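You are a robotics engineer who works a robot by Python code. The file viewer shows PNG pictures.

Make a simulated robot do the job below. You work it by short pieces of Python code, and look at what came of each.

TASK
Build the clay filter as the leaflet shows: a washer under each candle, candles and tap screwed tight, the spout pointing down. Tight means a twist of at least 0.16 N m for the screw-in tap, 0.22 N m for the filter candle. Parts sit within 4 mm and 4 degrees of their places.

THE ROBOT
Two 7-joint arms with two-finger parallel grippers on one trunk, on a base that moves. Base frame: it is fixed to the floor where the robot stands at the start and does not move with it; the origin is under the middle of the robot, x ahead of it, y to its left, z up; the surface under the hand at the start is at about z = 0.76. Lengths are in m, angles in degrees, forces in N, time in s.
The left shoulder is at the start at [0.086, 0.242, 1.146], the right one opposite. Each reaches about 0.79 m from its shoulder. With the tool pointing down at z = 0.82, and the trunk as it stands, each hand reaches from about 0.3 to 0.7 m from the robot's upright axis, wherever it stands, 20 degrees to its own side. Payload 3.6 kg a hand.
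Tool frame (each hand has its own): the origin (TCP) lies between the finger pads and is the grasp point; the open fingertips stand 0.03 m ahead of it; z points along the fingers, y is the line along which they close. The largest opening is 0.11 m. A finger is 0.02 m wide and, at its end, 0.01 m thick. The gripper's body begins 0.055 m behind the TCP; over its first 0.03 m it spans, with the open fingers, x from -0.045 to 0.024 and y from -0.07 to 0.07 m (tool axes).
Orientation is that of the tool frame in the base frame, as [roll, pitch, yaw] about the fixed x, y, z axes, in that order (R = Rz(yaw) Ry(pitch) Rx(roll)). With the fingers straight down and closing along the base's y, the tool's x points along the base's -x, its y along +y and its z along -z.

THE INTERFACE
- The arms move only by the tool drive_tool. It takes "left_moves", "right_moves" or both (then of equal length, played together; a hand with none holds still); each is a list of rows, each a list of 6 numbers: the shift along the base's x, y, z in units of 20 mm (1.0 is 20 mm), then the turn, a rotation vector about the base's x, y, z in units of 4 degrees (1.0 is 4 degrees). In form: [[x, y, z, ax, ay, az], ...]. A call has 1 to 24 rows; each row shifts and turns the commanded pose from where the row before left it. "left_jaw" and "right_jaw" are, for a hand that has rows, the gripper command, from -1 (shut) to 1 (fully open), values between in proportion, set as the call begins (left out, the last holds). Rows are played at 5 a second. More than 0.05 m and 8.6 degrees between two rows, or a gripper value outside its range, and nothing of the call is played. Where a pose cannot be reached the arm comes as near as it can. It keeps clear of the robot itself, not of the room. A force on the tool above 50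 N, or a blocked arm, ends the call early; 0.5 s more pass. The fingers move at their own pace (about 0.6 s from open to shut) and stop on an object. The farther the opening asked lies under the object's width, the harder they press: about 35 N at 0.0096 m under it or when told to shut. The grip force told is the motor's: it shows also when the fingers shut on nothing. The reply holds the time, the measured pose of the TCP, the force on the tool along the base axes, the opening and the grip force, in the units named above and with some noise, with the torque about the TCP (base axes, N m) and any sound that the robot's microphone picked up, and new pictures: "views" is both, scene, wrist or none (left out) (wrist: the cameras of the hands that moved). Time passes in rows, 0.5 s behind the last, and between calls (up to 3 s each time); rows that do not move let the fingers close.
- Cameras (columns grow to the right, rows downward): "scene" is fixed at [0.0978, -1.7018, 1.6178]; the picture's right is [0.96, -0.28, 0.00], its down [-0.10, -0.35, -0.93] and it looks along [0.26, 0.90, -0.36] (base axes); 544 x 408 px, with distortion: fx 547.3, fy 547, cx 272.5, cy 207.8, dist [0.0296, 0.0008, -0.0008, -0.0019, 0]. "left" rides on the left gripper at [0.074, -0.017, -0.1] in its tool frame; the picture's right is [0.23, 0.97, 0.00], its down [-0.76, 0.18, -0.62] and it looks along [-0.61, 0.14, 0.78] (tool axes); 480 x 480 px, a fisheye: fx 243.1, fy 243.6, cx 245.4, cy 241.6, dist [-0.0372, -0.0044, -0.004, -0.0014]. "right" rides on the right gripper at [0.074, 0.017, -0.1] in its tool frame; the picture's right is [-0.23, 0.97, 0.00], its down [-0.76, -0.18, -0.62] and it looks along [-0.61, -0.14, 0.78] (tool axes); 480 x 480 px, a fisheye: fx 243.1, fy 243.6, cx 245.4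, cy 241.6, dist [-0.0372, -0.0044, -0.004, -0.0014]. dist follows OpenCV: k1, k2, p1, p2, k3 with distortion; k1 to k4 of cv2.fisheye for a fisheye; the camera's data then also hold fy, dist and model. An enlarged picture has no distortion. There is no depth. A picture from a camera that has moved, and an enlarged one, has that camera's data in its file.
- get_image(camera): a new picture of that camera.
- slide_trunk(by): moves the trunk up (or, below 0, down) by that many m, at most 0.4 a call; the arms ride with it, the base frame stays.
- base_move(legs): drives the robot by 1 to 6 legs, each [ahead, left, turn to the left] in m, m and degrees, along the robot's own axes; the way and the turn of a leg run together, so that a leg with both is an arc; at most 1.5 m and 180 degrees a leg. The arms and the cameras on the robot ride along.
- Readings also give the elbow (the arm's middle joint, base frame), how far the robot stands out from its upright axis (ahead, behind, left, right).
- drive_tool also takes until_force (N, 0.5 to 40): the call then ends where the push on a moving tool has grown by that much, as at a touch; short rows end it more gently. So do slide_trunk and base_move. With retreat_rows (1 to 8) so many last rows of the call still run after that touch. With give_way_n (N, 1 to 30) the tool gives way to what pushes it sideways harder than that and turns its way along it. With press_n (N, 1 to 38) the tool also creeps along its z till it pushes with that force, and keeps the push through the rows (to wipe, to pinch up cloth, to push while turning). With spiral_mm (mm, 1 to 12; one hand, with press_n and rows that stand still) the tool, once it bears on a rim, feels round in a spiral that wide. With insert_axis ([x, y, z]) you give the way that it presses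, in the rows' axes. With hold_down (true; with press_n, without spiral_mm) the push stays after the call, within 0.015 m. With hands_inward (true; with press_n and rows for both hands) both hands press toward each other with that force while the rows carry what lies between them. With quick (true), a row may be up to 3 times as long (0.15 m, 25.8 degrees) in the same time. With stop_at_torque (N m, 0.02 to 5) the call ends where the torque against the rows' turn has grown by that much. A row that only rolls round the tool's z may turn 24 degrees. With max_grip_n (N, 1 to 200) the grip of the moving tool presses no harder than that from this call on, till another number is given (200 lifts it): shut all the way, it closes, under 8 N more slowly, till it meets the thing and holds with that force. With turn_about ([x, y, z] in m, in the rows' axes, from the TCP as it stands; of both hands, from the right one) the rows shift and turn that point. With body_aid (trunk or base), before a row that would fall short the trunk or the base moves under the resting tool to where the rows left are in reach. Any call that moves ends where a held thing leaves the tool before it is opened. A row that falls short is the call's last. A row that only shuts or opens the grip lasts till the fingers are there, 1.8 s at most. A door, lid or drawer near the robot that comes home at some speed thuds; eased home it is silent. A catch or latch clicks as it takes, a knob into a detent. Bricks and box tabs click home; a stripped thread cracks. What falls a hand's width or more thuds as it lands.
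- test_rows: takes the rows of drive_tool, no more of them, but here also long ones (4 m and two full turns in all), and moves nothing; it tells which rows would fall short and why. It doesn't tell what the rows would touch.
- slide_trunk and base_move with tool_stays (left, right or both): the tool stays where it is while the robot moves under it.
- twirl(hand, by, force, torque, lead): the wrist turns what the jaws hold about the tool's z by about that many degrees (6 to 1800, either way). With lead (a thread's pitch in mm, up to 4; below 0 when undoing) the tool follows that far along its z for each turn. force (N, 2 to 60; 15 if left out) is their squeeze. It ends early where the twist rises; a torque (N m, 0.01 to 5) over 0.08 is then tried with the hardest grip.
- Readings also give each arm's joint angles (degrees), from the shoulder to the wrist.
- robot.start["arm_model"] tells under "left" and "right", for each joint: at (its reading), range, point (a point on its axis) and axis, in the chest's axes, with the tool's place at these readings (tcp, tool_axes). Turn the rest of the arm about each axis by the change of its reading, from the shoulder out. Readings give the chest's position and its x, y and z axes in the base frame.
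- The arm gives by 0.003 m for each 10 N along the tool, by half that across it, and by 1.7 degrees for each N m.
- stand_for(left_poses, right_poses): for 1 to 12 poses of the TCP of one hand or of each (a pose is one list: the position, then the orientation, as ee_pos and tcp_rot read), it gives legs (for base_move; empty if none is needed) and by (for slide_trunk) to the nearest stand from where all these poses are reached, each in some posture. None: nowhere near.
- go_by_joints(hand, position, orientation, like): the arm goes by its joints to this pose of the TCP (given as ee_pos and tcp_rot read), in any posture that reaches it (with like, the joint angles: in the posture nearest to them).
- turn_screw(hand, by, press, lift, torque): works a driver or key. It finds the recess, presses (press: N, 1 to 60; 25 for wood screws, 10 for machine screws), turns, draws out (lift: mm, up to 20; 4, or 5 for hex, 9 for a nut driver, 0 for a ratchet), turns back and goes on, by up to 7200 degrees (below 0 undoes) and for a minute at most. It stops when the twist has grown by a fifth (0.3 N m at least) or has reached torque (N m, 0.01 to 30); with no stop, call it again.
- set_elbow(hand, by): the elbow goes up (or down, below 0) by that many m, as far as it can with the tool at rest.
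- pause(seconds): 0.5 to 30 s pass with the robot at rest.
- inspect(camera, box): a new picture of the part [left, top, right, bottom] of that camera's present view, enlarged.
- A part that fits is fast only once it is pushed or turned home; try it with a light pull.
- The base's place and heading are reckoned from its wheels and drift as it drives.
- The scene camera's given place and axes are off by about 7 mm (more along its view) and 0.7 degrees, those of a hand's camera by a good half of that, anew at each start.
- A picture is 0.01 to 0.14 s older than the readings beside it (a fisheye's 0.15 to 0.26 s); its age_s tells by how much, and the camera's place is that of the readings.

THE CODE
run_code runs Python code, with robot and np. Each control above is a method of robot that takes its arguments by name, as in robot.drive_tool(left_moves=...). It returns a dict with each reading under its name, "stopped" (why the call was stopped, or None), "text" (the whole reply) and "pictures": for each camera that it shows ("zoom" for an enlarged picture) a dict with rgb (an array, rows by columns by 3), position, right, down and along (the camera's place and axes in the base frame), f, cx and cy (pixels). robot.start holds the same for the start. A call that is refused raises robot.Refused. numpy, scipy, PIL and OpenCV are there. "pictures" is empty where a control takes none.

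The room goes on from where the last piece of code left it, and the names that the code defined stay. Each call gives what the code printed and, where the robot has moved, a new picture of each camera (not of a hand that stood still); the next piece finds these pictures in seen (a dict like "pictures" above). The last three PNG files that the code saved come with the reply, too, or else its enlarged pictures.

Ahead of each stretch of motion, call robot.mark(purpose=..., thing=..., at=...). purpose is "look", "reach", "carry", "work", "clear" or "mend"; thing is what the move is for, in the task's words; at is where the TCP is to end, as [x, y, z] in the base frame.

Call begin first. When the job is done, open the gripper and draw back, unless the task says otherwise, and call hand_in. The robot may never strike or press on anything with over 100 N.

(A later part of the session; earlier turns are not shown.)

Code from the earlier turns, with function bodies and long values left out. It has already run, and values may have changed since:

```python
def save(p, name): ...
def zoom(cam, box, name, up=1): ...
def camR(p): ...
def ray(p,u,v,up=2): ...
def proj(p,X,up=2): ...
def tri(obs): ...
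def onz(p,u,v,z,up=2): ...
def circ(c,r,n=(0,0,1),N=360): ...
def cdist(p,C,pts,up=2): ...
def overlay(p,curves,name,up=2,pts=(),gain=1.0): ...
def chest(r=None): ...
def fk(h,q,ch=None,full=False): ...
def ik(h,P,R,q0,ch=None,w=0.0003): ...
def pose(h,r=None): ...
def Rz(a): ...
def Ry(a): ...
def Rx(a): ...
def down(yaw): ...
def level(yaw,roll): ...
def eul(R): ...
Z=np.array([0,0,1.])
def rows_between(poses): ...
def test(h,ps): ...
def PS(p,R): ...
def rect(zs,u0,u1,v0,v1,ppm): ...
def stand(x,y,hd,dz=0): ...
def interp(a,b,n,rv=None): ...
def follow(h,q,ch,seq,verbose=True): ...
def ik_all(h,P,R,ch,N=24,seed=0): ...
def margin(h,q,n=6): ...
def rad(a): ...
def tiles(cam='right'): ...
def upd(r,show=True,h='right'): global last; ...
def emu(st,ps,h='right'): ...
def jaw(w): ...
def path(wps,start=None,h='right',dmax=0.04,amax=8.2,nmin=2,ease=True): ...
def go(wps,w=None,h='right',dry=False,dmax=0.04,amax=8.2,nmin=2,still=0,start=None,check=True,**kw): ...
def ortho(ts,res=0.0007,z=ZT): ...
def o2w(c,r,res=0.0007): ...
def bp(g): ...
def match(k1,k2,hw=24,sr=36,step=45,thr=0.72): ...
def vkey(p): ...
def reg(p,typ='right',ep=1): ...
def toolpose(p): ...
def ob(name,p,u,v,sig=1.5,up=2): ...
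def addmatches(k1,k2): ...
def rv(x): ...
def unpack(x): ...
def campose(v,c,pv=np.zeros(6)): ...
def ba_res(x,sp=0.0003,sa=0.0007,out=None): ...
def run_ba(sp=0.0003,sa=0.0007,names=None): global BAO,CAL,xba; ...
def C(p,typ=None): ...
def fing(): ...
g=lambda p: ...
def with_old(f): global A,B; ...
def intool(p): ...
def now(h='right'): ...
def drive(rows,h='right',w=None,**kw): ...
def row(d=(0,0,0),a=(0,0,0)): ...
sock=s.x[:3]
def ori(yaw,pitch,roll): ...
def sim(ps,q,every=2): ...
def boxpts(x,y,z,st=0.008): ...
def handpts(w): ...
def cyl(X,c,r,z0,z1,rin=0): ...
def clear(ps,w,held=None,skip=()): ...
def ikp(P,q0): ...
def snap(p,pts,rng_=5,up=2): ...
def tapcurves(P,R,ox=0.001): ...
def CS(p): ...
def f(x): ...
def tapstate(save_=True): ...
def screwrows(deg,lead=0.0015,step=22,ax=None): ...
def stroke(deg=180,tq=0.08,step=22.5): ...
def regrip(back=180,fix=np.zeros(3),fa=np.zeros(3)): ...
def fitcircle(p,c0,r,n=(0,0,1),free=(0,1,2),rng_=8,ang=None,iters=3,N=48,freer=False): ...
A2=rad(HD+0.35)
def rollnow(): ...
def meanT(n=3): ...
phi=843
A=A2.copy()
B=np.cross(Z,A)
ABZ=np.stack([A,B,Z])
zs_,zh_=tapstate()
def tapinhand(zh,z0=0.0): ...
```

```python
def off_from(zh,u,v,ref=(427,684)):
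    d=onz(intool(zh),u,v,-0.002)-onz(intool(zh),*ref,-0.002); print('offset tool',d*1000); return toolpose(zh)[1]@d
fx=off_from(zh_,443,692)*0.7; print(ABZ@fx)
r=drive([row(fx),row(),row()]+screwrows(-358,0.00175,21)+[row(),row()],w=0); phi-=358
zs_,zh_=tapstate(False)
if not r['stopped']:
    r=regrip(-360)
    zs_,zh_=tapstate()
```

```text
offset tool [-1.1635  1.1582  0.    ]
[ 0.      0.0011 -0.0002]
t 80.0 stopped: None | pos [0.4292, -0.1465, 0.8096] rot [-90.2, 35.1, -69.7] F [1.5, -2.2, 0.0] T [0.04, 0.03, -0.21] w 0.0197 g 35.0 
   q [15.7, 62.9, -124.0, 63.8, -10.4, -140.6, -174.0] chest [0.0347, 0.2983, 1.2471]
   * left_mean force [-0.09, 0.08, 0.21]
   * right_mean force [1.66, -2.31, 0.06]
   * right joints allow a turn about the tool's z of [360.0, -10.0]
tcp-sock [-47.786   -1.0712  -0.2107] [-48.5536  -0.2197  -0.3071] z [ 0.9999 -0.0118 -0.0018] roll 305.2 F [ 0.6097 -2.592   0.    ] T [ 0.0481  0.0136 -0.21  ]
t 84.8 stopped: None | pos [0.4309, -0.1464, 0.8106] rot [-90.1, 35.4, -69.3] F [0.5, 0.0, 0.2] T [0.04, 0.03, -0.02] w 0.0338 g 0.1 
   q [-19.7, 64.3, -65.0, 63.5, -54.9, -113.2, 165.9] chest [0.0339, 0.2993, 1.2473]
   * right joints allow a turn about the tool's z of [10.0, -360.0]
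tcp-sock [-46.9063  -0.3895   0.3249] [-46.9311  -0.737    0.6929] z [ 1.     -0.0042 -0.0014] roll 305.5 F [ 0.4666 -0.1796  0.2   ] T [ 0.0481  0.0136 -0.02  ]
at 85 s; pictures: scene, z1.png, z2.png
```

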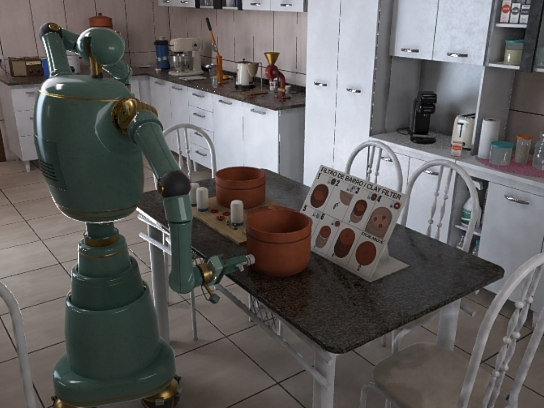

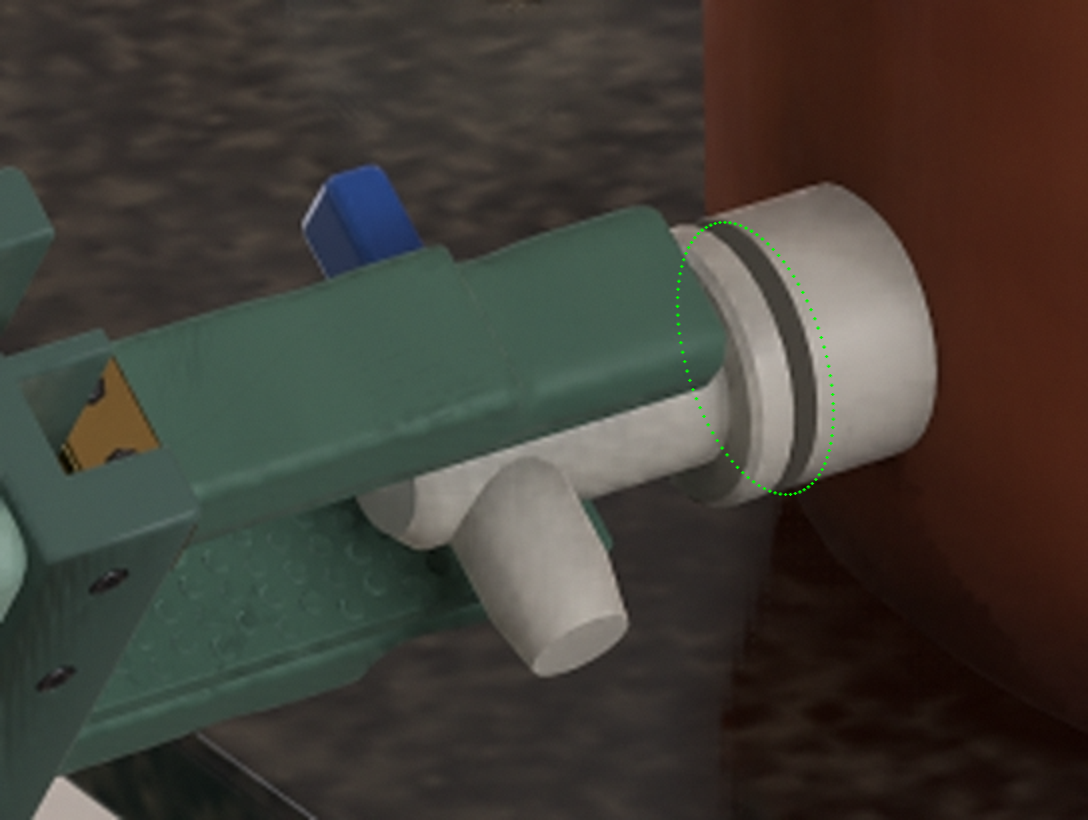

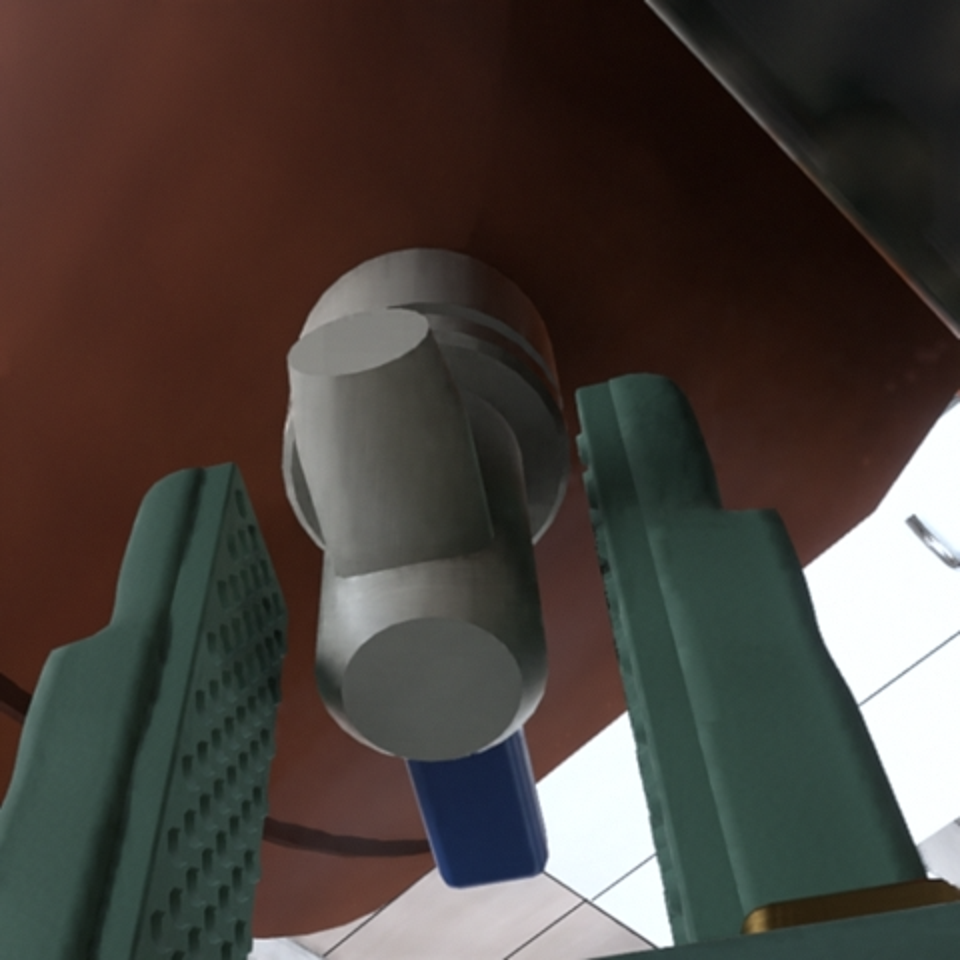

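```python
A=rad(20.4); B=np.cross(Z,A); ABZ=np.stack([A,B,Z])
fx=off_from(zh_,432,687)*0.5
r=drive([row(fx,-0.4*Z),row(),row()]+screwrows(-305,0.00175,16.1)+[row(),row()],w=0); phi-=305
zs_,zh_=tapstate(False)
if not r['stopped']:
    r=regrip(-180)
    zs_,zh_=tapstate()
print(phi)
```

```text
offset tool [-0.4153  0.3489 -0.    ]
t 89.7 stopped: None | pos [0.4283, -0.1472, 0.8101] rot [74.5, 89.7, 95.0] F [1.4, -2.5, 0.2] T [0.07, -0.03, -0.01] w 0.0196 g 35.0 
   q [4.3, 64.9, -104.7, 63.5, -26.6, -131.1, -127.8] chest [0.0344, 0.2989, 1.2476]
   * left_mean force [-0.03, -0.3, -0.36]
   * right_mean force [1.57, -1.29, -0.08]
   * right joints allow a turn about the tool's z of [310.0, -70.0]
tcp-sock [-48.6548  -1.2119  -0.4755] [-49.6355  -1.1129   0.1929] z [1.     0.0002 0.001 ] roll 0.2 F [ 0.4408 -2.8312  0.2   ] T [ 0.0552 -0.0525 -0.01  ]
t 93.0 stopped: None | pos [0.428, -0.1467, 0.8103] rot [-120.3, -89.7, -39.3] F [-0.2, -0.2, 0.0] T [-0.01, 0.0, 0.01] w 0.0338 g 0.2 
   q [-13.8, 65.1, -75.3, 64.0, -47.3, -117.9, 42.7] chest [0.034, 0.2993, 1.2476]
   * right joints allow a turn about the tool's z of [130.0, -250.0]
tcp-sock [-48.5294  -0.1306  -1.1023] [-49.7424  -0.5397   0.3929] z [ 1.    -0.005 -0.002] roll 180.3 F [-0.2572 -0.1177  0.    ] T [-0.0094  0.0035  0.01  ]
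180
at 93 s; pictures: scene, right, z1.png, z2.png
```

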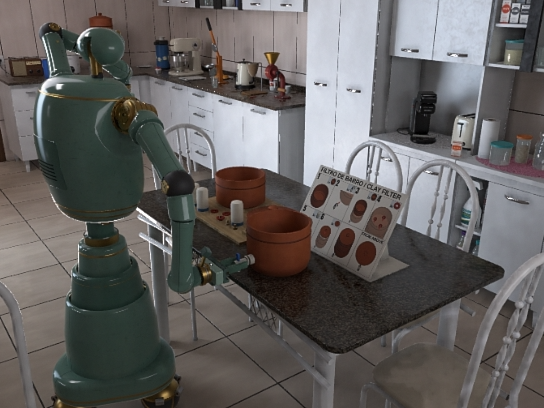

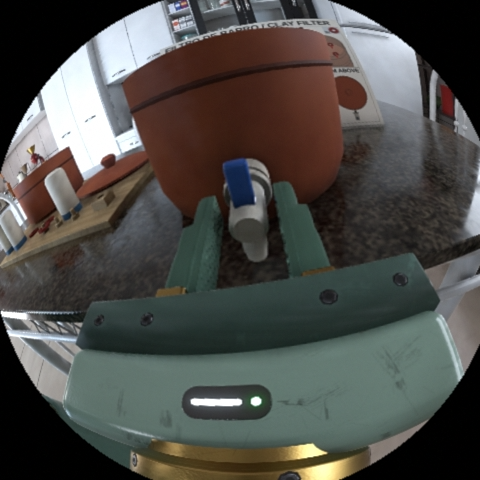

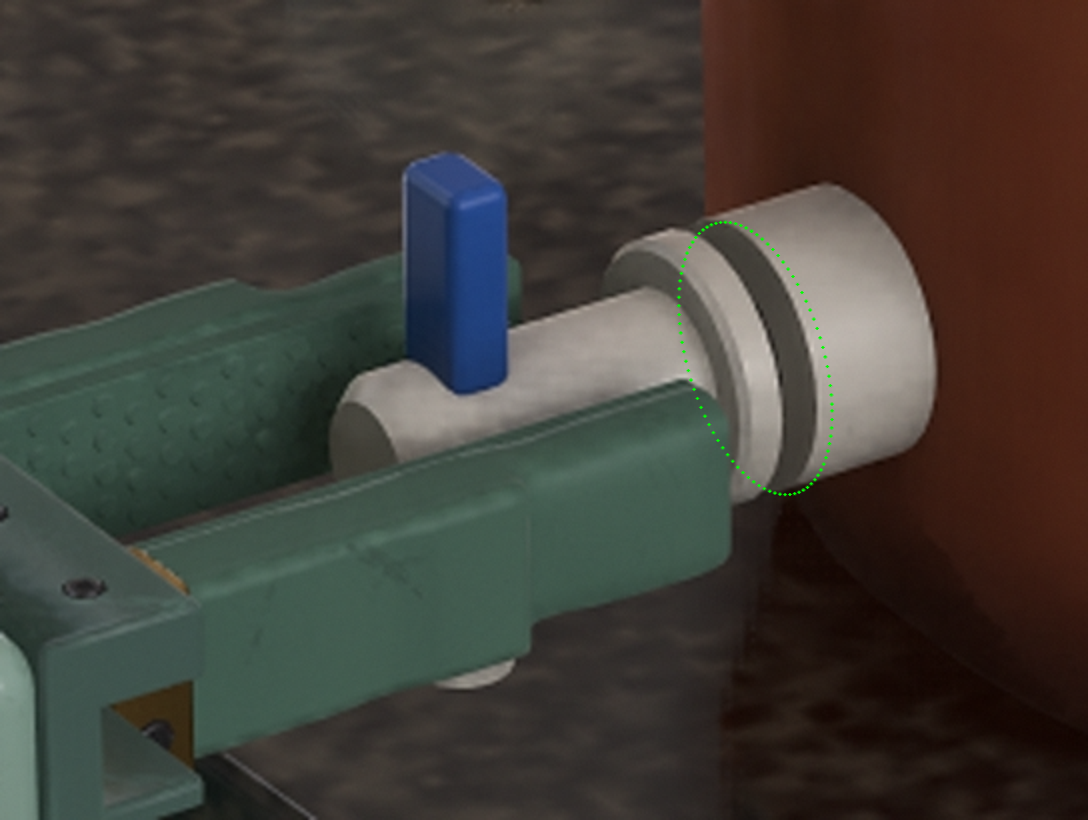

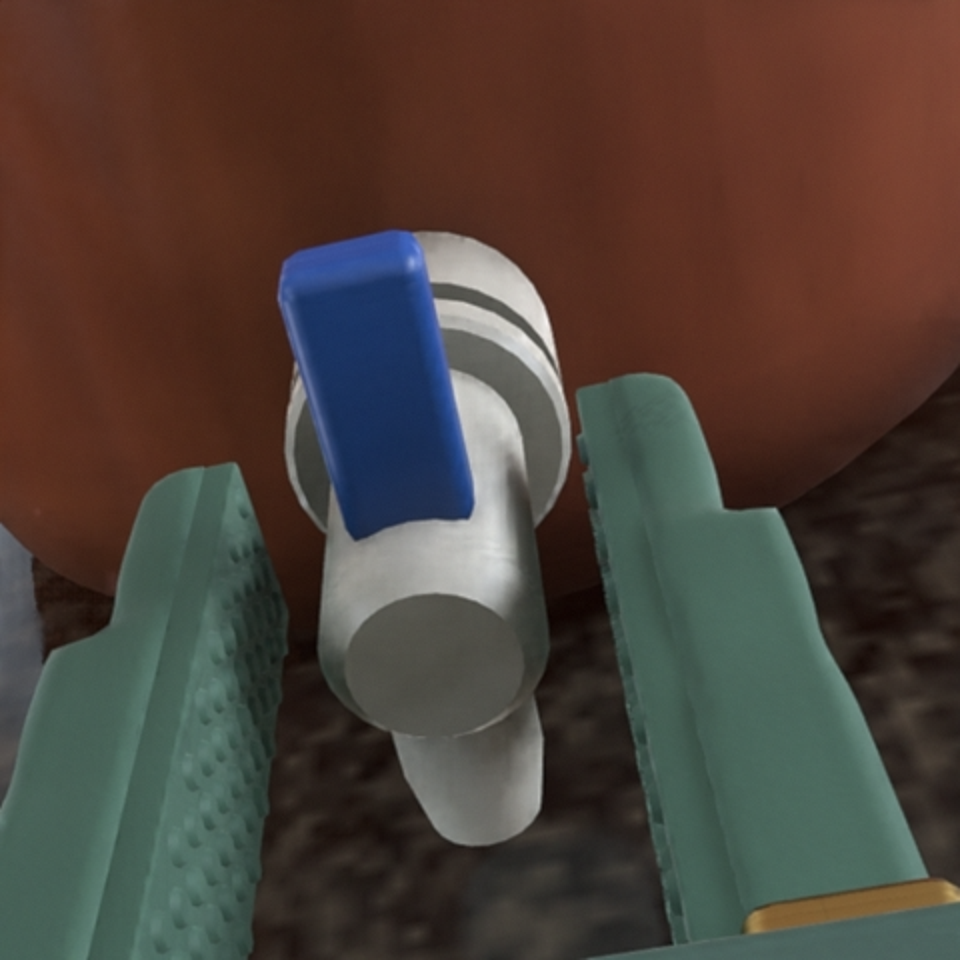

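```python
zs_down,zh_down=zs_,zh_
fx=off_from(zh_,435,665,(426,679))*0.8
r=drive([row(fx),row(),row()]+screwrows(-165,0.00175,15)+[row(),row()],w=0); phi-=165
zs_,zh_=tapstate(False)
r=drive([row(-0.001*A)]*5,until_force=2.5)
zs_,zh_=tapstate()
```

```text
offset tool [ 1.2782  1.0791 -0.    ]
t 96.2 stopped: None | pos [0.4278, -0.1464, 0.8106] rot [91.3, 74.7, 111.7] F [0.4, -0.6, -0.7] T [-0.02, 0.09, -0.02] w 0.0197 g 34.6 
   q [0.7, 65.8, -99.1, 64.6, -31.0, -128.5, -115.1] chest [0.0354, 0.2979, 1.2463]
   * left_mean force [0.43, 0.16, 0.24]
   * right_mean force [0.16, -0.77, 0.09]
   * right joints allow a turn about the tool's z of [300.0, -90.0]
tcp-sock [-51.0877  -0.6589   0.8857] [-49.8253  -0.1888   0.6929] z [ 1.      0.0009 -0.0071] roll 15.3 F [ 0.1658 -0.7018 -0.7   ] T [ 0.0126  0.0913 -0.02  ]
t 97.5 stopped: None | pos [0.4235, -0.1478, 0.8099] rot [90.7, 74.6, 111.2] F [0.1, -0.7, 0.9] T [0.01, 0.01, 0.0] w 0.0197 g 35.6 
   q [-0.1, 65.6, -98.6, 64.3, -30.6, -129.3, -114.4] chest [0.0352, 0.2981, 1.2463]
   * right joints allow a turn about the tool's z of [300.0, -90.0]
tcp-sock [-54.739   -0.9293   1.3564] [-54.3436  -0.0021  -0.0071] z [ 1.      0.0003 -0.0031] roll 15.4 F [-0.1503 -0.691   0.9   ] T [0.0129 0.0059 0.    ]
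at 98 s; pictures: scene, right, z1.png, z2.png
```

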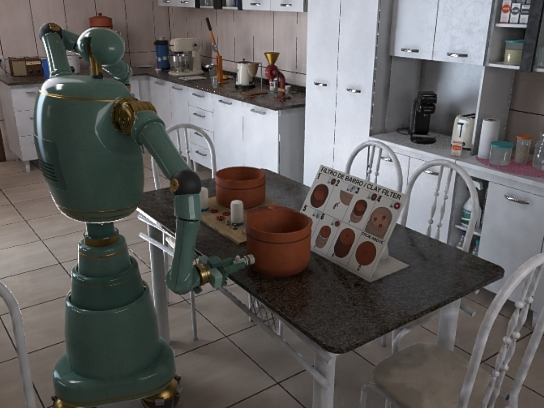

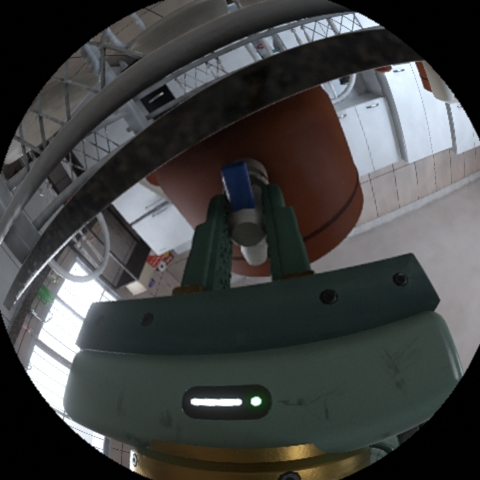

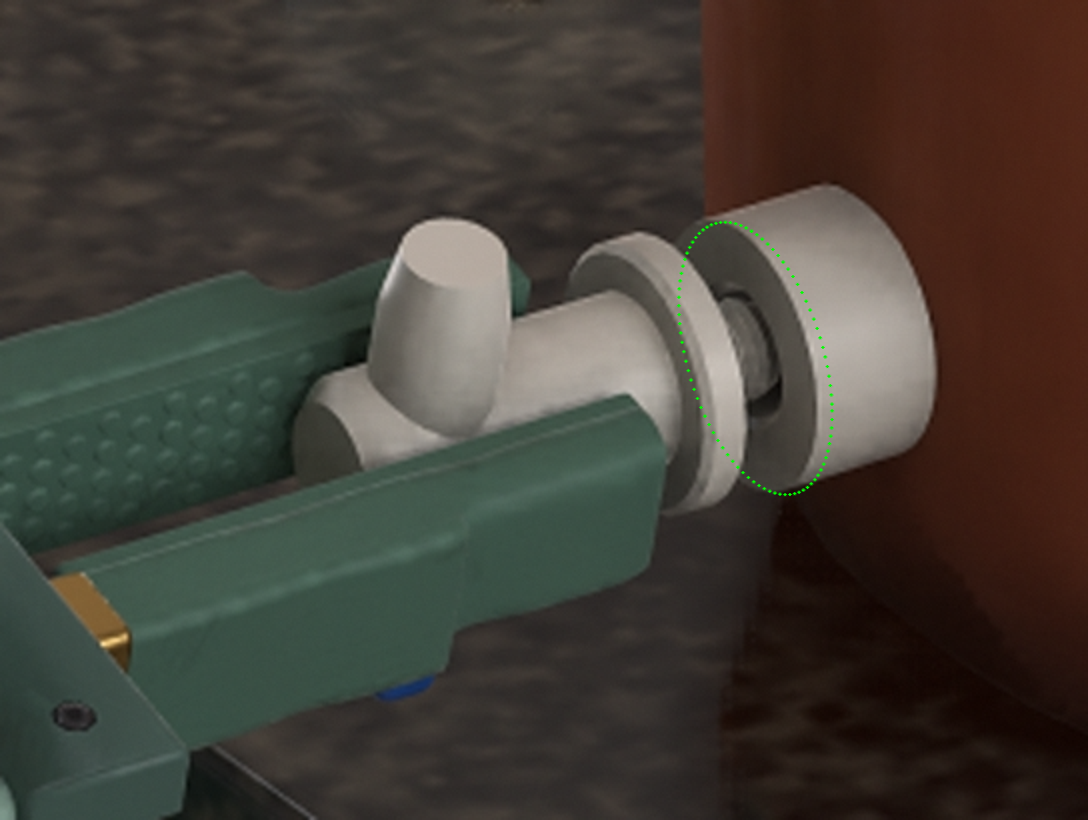

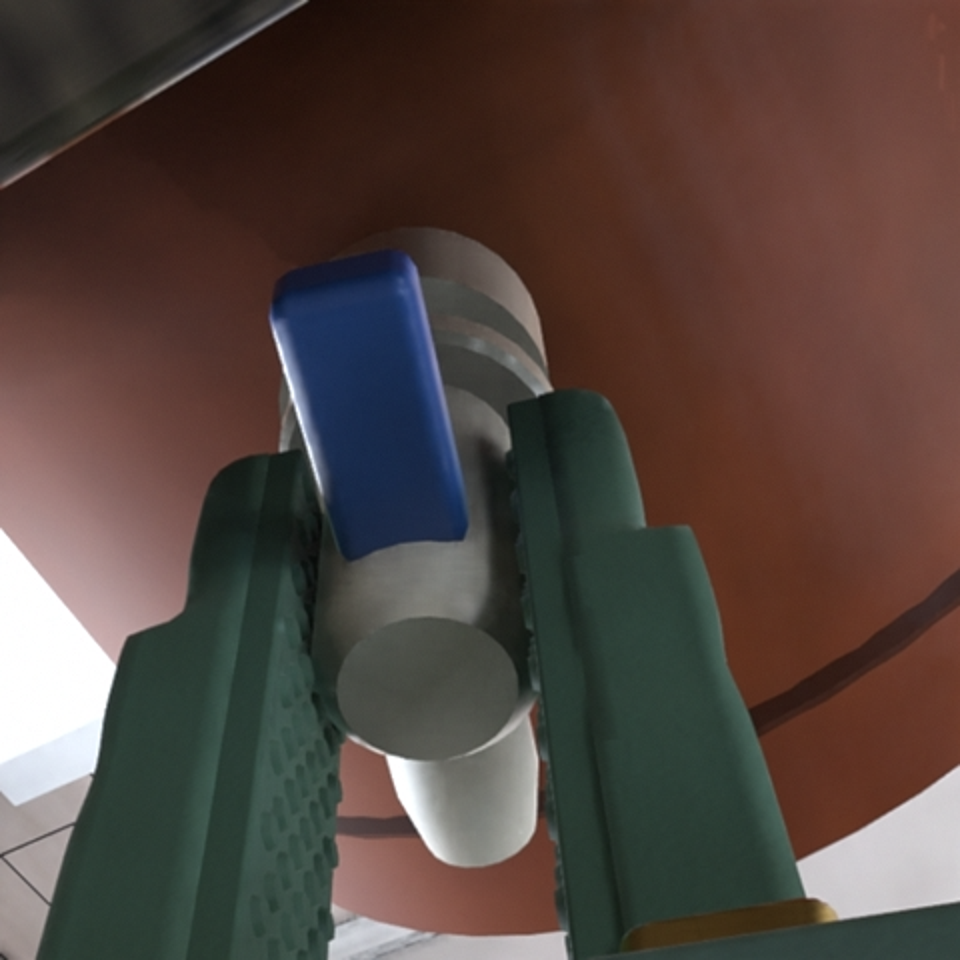

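```python
robot.mark(purpose='work',thing='screw-in tap',at=(sock-0.044*A).tolist())
r=drive(screwrows(171.8,0,22))
zs_,zh_=tapstate(False)
r=drive([row(0.001*A)]*9,until_force=2.5)
zs_,zh_=tapstate()
```

```text
t 99.6 stopped: None | pos [0.4236, -0.1481, 0.8098] rot [-88.8, -82.7, -70.9] F [-0.1, 0.2, -0.4] T [-0.01, 0.05, 0.01] w 0.0197 g 35.1 
   q [-14.0, 64.9, -76.1, 63.7, -45.9, -119.7, 51.0] chest [0.035, 0.2974, 1.2473]
   * right joints allow a turn about the tool's z of [120.0, -260.0]
tcp-sock [-54.6257  -0.3637  -0.6615] [-54.3544  -0.3182  -0.1071] z [ 1.     -0.0026  0.0028] roll 187.3 F [-0.024   0.2223 -0.4   ] T [0.0081 0.0503 0.01  ]
t 101.8 stopped: stopped in row 8 (right hand): the force on the tool changed by as much as was asked; the commanded pose now lies on the row's line, as far along as the tool got | pos [0.4274, -0.1478, 0.8109] rot [-90.8, -82.9, -69.0] F [-1.1, -1.4, 0.7] T [0.02, 0.02, 0.01] w 0.0197 g 35.0 
   q [-13.4, 65.3, -76.4, 64.2, -46.4, -118.7, 50.0] chest [0.0351, 0.2971, 1.2473]
   * right joints allow a turn about the tool's z of [120.0, -260.0]
   * stopped in row 8 (right hand) the force on the tool changed by as much as was asked; the commanded pose now lies on the row's line, as far along as the tool got
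tcp-sock [-49.9828  -1.0229   0.5583] [-50.6882  -1.3616   0.9929] z [ 1.     -0.001  -0.0026] roll 187.2 F [-1.519  -0.9288  0.7   ] T [0.0257 0.0118 0.01  ]
at 102 s; pictures: scene, right, z1.png, z2.png
```

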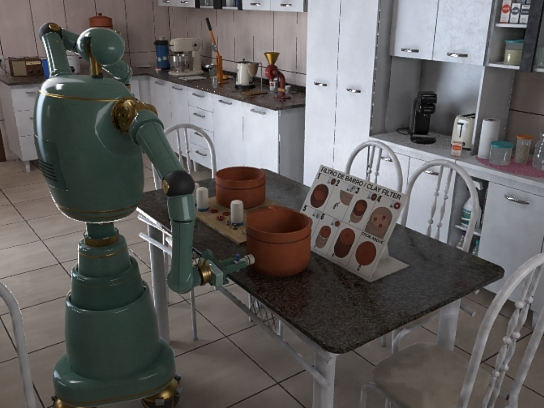

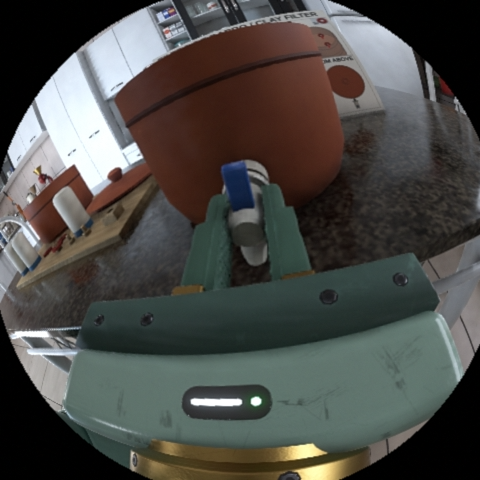

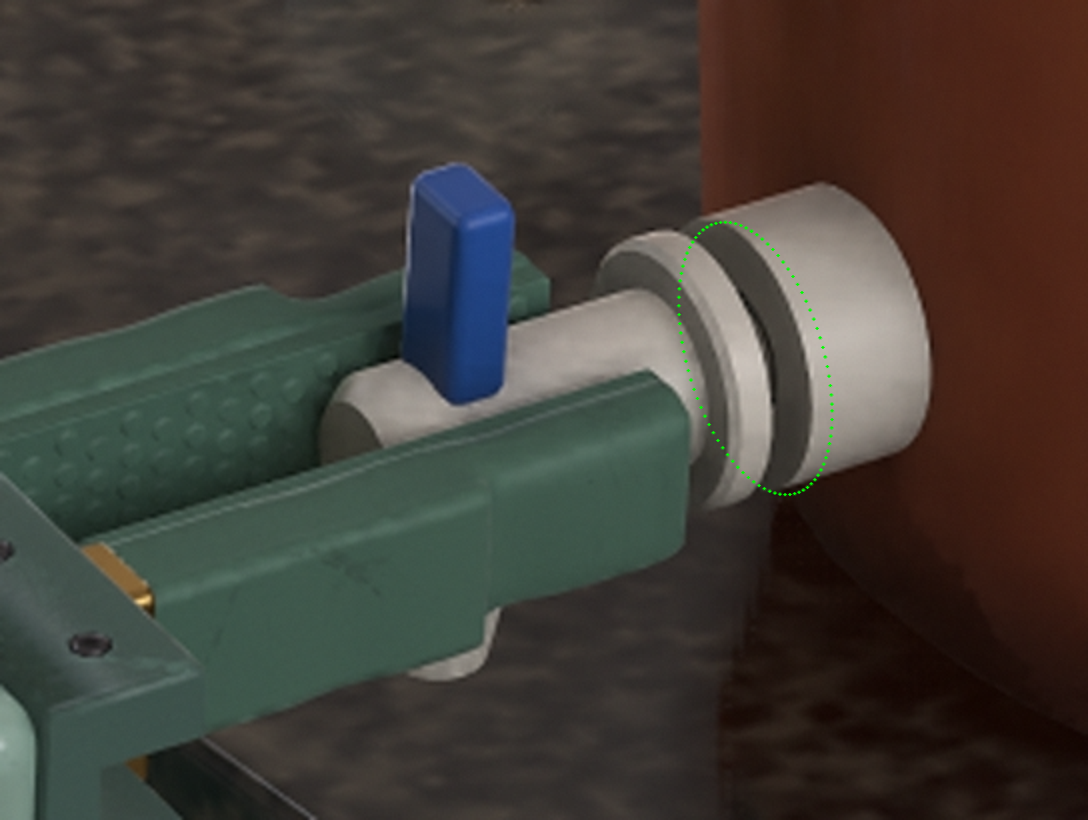

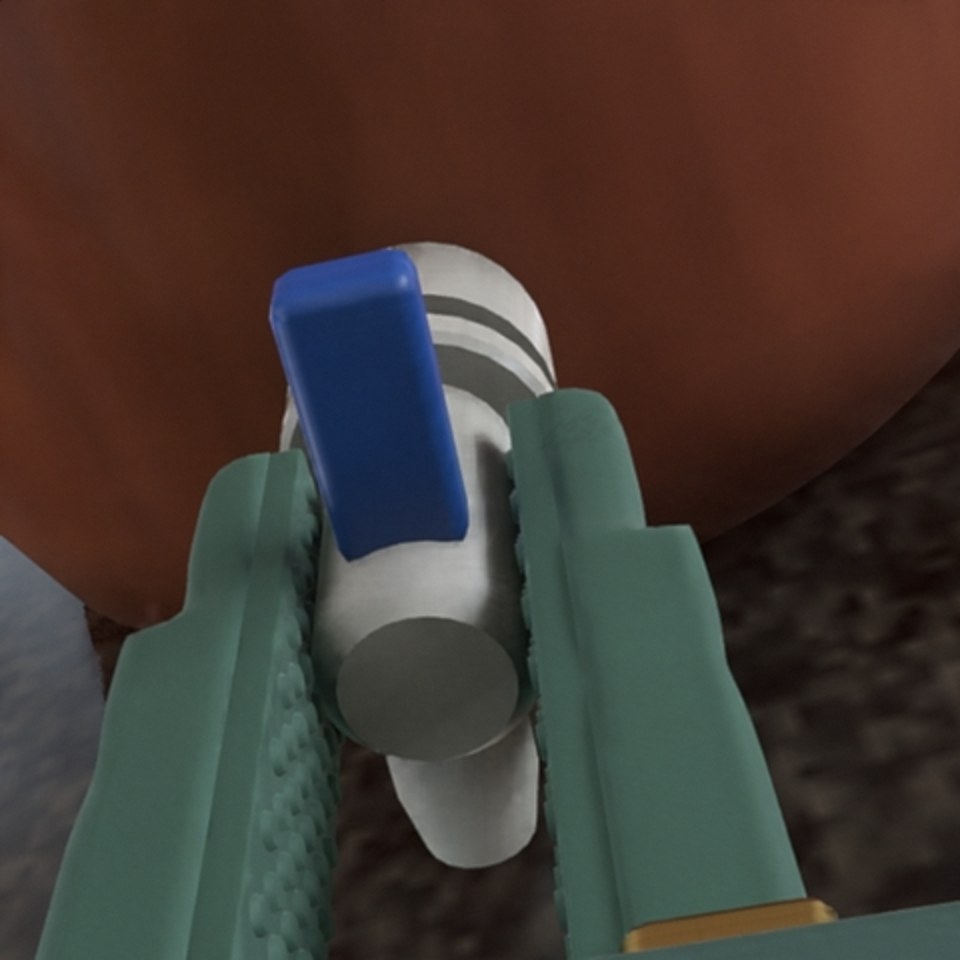

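```python
r=drive(screwrows(119,0.002,17)+[row(),row()],stop_at_torque=0.1); phi=306
zs_,zh_=tapstate(False)
if not r['stopped']:
    r=regrip(360)
    zs_,zh_=tapstate()
```

```text
t 103.7 stopped: None | pos [0.4276, -0.1473, 0.8108] rot [-90.2, 36.1, -69.8] F [-1.4, -1.1, -0.5] T [0.0, -0.1, -0.03] w 0.0197 g 34.9 
   q [-22.3, 64.0, -61.3, 64.4, -56.8, -112.0, 165.4] chest [0.033, 0.2982, 1.2467]
   * left_mean force [-0.07, 0.09, -0.12]
   * right_mean force [-1.44, -0.5, -1.01]
   * right joints allow a turn about the tool's z of [10.0, -360.0]
tcp-sock [-49.9464   0.7261   0.0795] [-50.3264  -0.9627   0.8929] z [ 1.     -0.0006 -0.003 ] roll 306.2 F [-1.6956 -0.543  -0.5   ] T [-0.0349 -0.0937 -0.03  ]
t 108.6 stopped: None | pos [0.43, -0.148, 0.8117] rot [-90.6, 36.1, -69.5] F [0.5, 0.0, 0.3] T [0.01, 0.01, -0.03] w 0.0337 g 0.0 
   q [15.4, 63.4, -123.5, 64.4, -11.7, -140.2, -173.7] chest [0.0343, 0.2983, 1.247]
   * right joints allow a turn about the tool's z of [360.0, -20.0]
tcp-sock [-49.345   -0.0888   2.2027] [-48.321   -2.4553   1.7929] z [ 0.9999  0.0055 -0.0092] roll 306.3 F [ 0.4686 -0.1743  0.3   ] T [ 0.0129  0.0059 -0.03  ]
at 109 s; pictures: scene, right, z1.png, z2.png
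```

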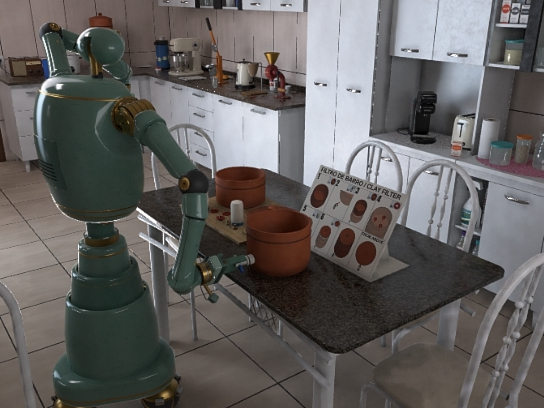

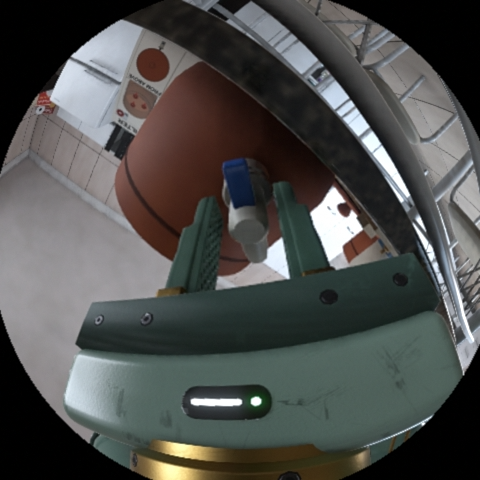

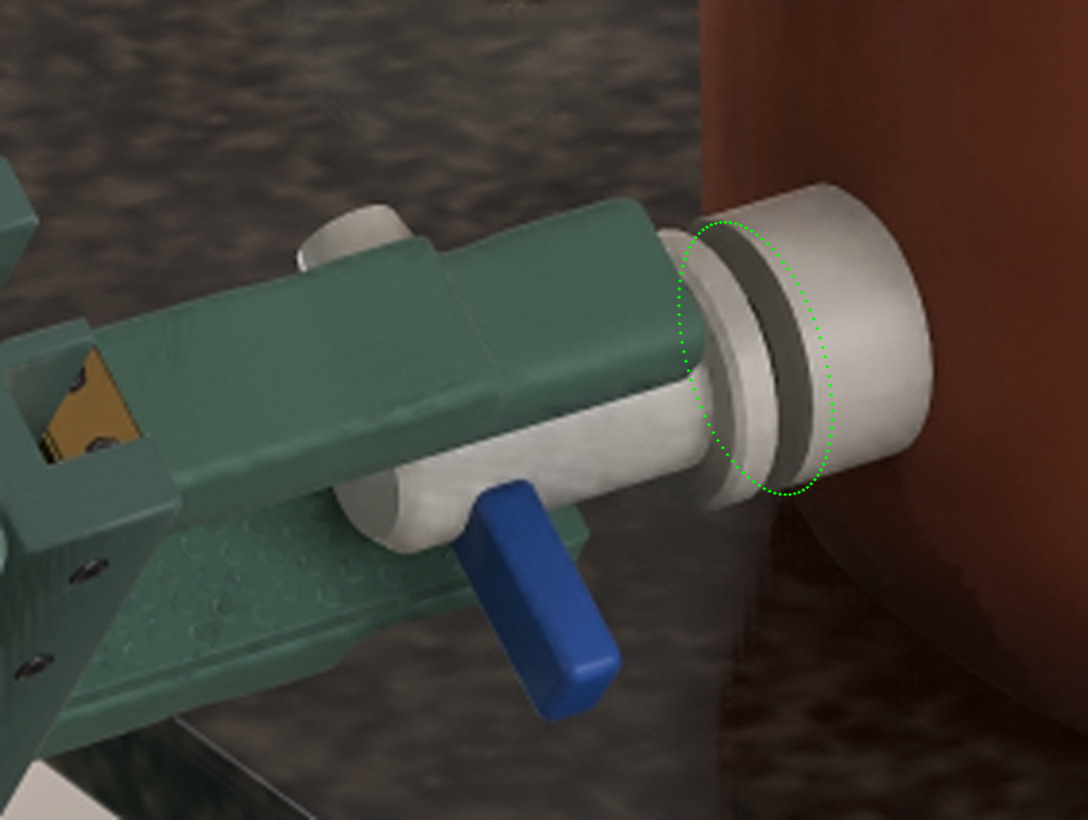

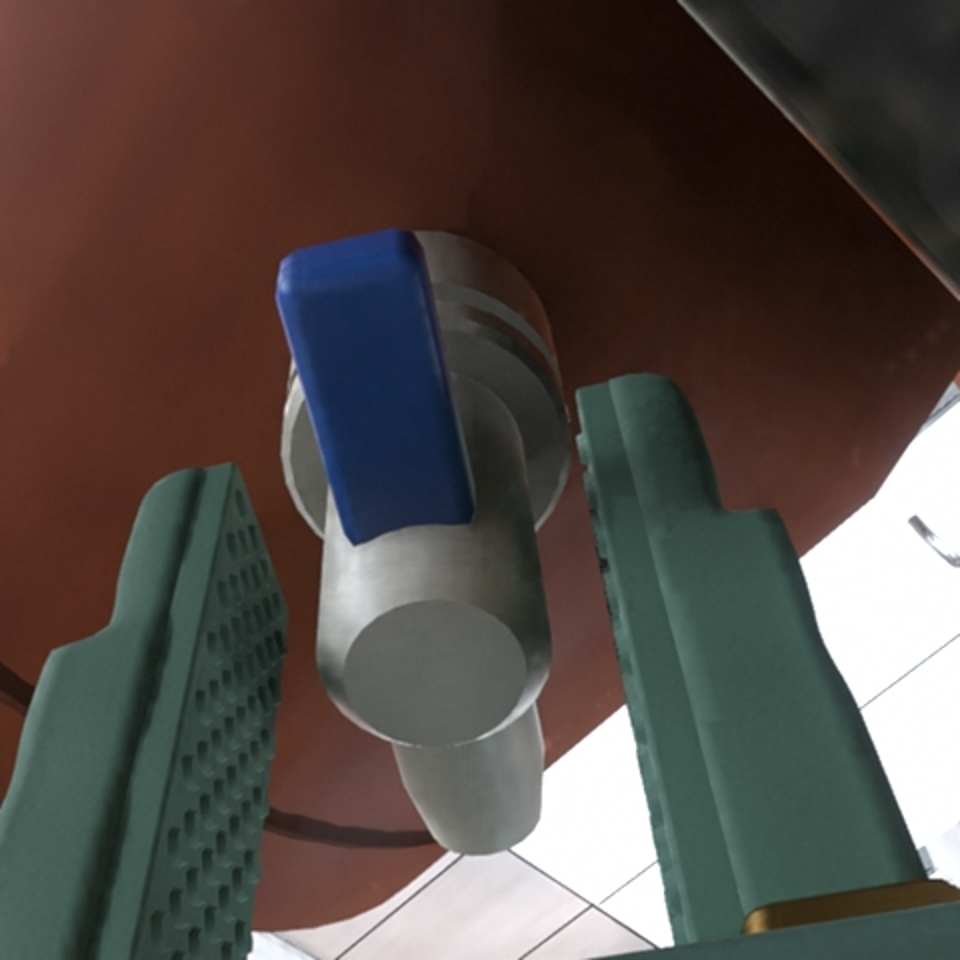

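```python
def endfit(zh,u,v,z0=-0.003):
    e=fitcircle(intool(zh),onz(intool(zh),u,v,z0),0.0078,rng_=7); print('end',e); return e[0][:3]-[0.0008,0.0001,0]
e=endfit(zh_,435,672); tR=toolpose(zh_)[1]
fx=tR@np.array([np.clip(e[0],-.002,.002),np.clip(e[1],-.002,.002),0])*0.7; print(ABZ@fx*1000)
r=drive([row(fx,-0.2*B),row(),row()]+screwrows(360,0.00175,17.2),w=0); phi+=360
zs_,zh_=tapstate()
```

```text
end (array([ 0.0018,  0.0011, -0.0024,  0.0078]), 43, 0.44)
[-0.0082 -0.1542 -0.9817]
t 113.9 stopped: None | pos [0.4306, -0.1466, 0.8112] rot [-89.9, 36.4, -69.2] F [-2.7, 2.3, 0.5] T [0.01, -0.06, 0.21] w 0.0196 g 35.0 
   q [-17.9, 64.4, -68.0, 63.3, -52.7, -114.7, 167.6] chest [0.0341, 0.2986, 1.247]
   * right joints allow a turn about the tool's z of [0.0, -360.0]
tcp-sock [-47.4907  -0.9659   0.2365] [-47.2706  -1.3523   1.2929] z [1.     0.0064 0.0009] roll 306.4 F [-1.7289  3.0969  0.5   ] T [-0.0115 -0.0597  0.21  ]
at 114 s; pictures: scene, right, z1.png, z2.png
```

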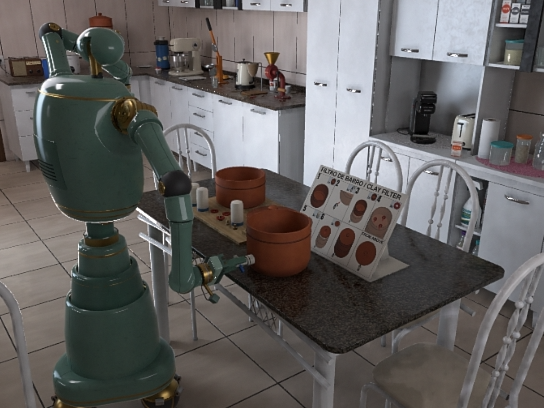

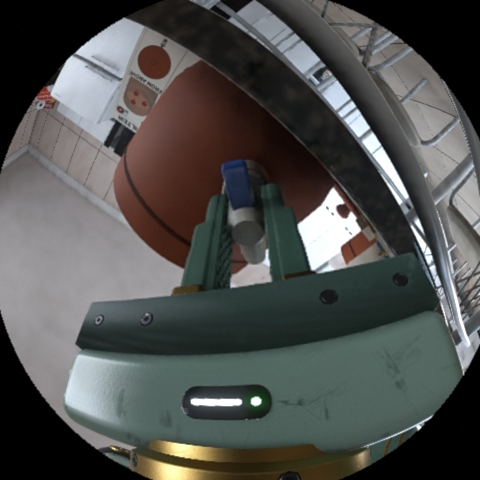

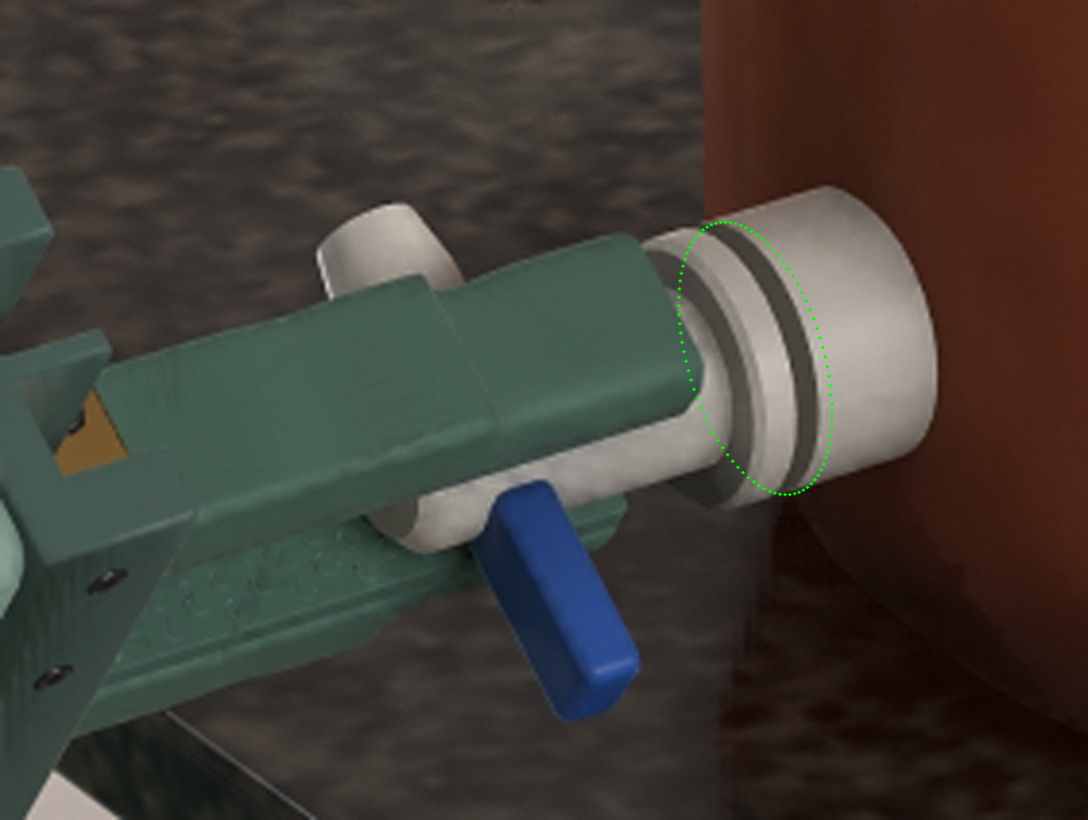

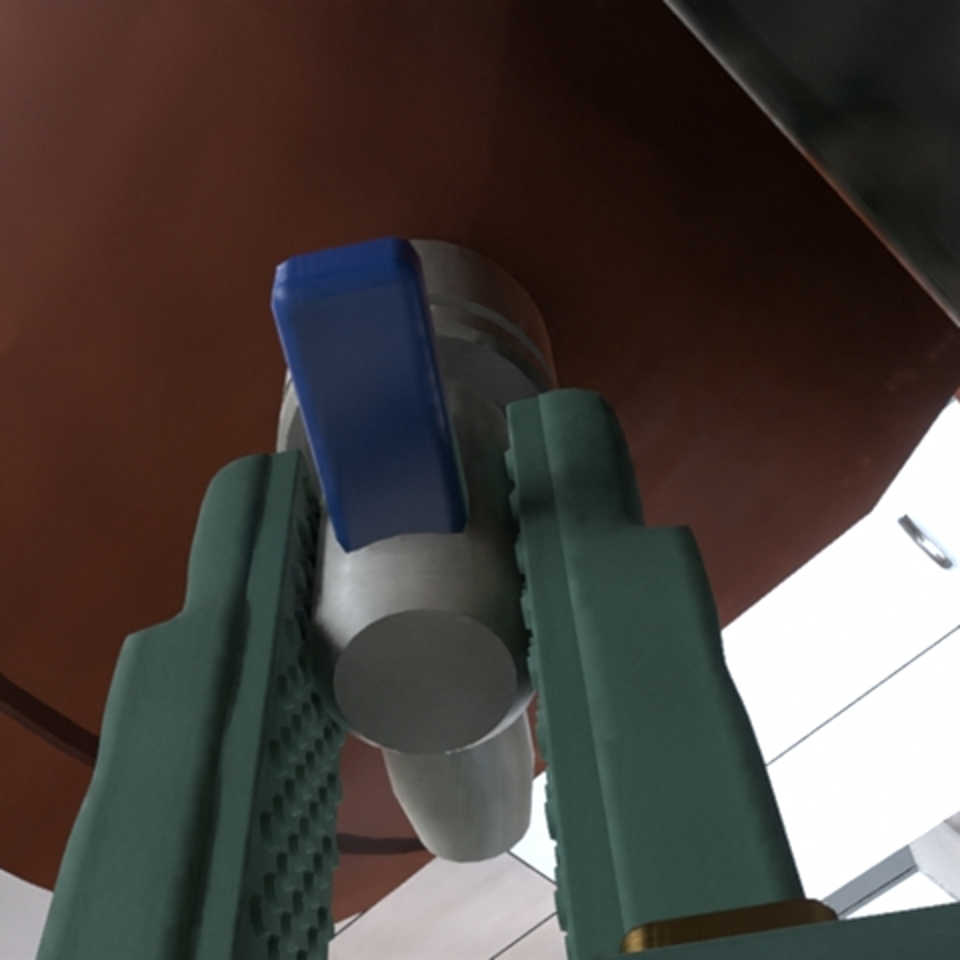

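```python
def findend(zh):
    best=None
    for du in (-10,0,10):
        for dv in (-12,0,12):
            try: x,n,m=fitcircle(intool(zh),onz(intool(zh),428+du,679+dv,-0.003),0.0078,rng_=7,N=32)
            except Exception: continue
            sc=n-12*m
            if abs(x[2]+0.002)<0.005 and (best is None or sc>best[0]): best=(sc,x,n,m)
    print('end',best); return best[1][:3]-[0.0008,0.0001,0]
r=regrip(360); zs_,zh_=tapstate(False)
e=findend(zh_); tR=toolpose(zh_)[1]
assert not r['stopped'] and np.abs(e[:2]).max()<0.003
fx=tR@np.array([np.clip(e[0],-.0015,.0015),np.clip(e[1],-.002,.002),0])*0.7; print(ABZ@fx*1000)
r=drive([row(fx),row(),row()]+screwrows(360,0.00175,17.2),w=0,stop_at_torque=0.1); phi+=360
zs_,zh_=tapstate(); overlay(zs_,[],'z3.png')
if not r['stopped']:
    r=regrip(360); zs_,zh_=tapstate()
    e=findend(zh_)
print(phi)
```

```text
t 119.0 stopped: None | pos [0.4307, -0.148, 0.8099] rot [-89.8, 36.1, -69.3] F [-0.7, -0.3, 0.0] T [-0.02, 0.0, 0.01] w 0.0336 g 0.1 
   q [17.8, 61.6, -128.5, 62.6, -5.3, -143.6, -169.4] chest [0.0348, 0.2985, 1.2495]
   * right joints allow a turn about the tool's z of [360.0, -20.0]
tcp-sock [-48.5765  -1.6435   0.2215] [-47.6649  -2.6993  -0.0071] z [1.     0.0047 0.0031] roll 306.1 F [-0.7607 -0.0372  0.    ] T [-0.0187  0.007   0.01  ]
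end (24.68, array([ 0.001 ,  0.0004, -0.0028,  0.0078]), 29, 0.36)
[ 0.0007  0.0101 -0.2312]
t 124.4 stopped: None | pos [0.4316, -0.1472, 0.8105] rot [-90.0, 36.3, -69.1] F [-2.3, 0.4, -0.5] T [-0.02, 0.01, -0.02] w 0.0199 g 34.8 
   q [-15.5, 64.6, -71.8, 62.9, -50.5, -115.8, 168.4] chest [0.034, 0.2976, 1.2496]
   * right joints allow a turn about the tool's z of [0.0, -360.0]
tcp-sock [-45.5713  -0.9476  -0.5074] [-46.5425  -2.2632   0.5929] z [ 1.      0.0067 -0.0014] roll 306.4 F [-2.0163  1.1766 -0.5   ] T [-0.0153  0.0163 -0.02  ]
t 129.2 stopped: None | pos [0.4314, -0.1472, 0.8099] rot [-89.9, 36.1, -69.5] F [-0.3, 0.7, -0.1] T [0.02, 0.04, -0.01] w 0.034 g 0.0 
   q [19.3, 61.3, -130.8, 63.0, -3.2, -144.4, -168.5] chest [0.0342, 0.2978, 1.2499]
   * right joints allow a turn about the tool's z of [360.0, -20.0]
tcp-sock [-45.8634  -2.4266   1.4566] [-46.7299  -2.1935  -0.0071] z [ 1.     -0.0014  0.0007] roll 306.1 F [-0.0372  0.7607 -0.1   ] T [ 0.0327  0.0305 -0.01  ]
end (23.36, array([-0.0006,  0.0003,  0.002 ,  0.0078]), 29, 0.47)
1026
at 129 s; pictures: scene, right, z3.png, z1.png, z2.png
```

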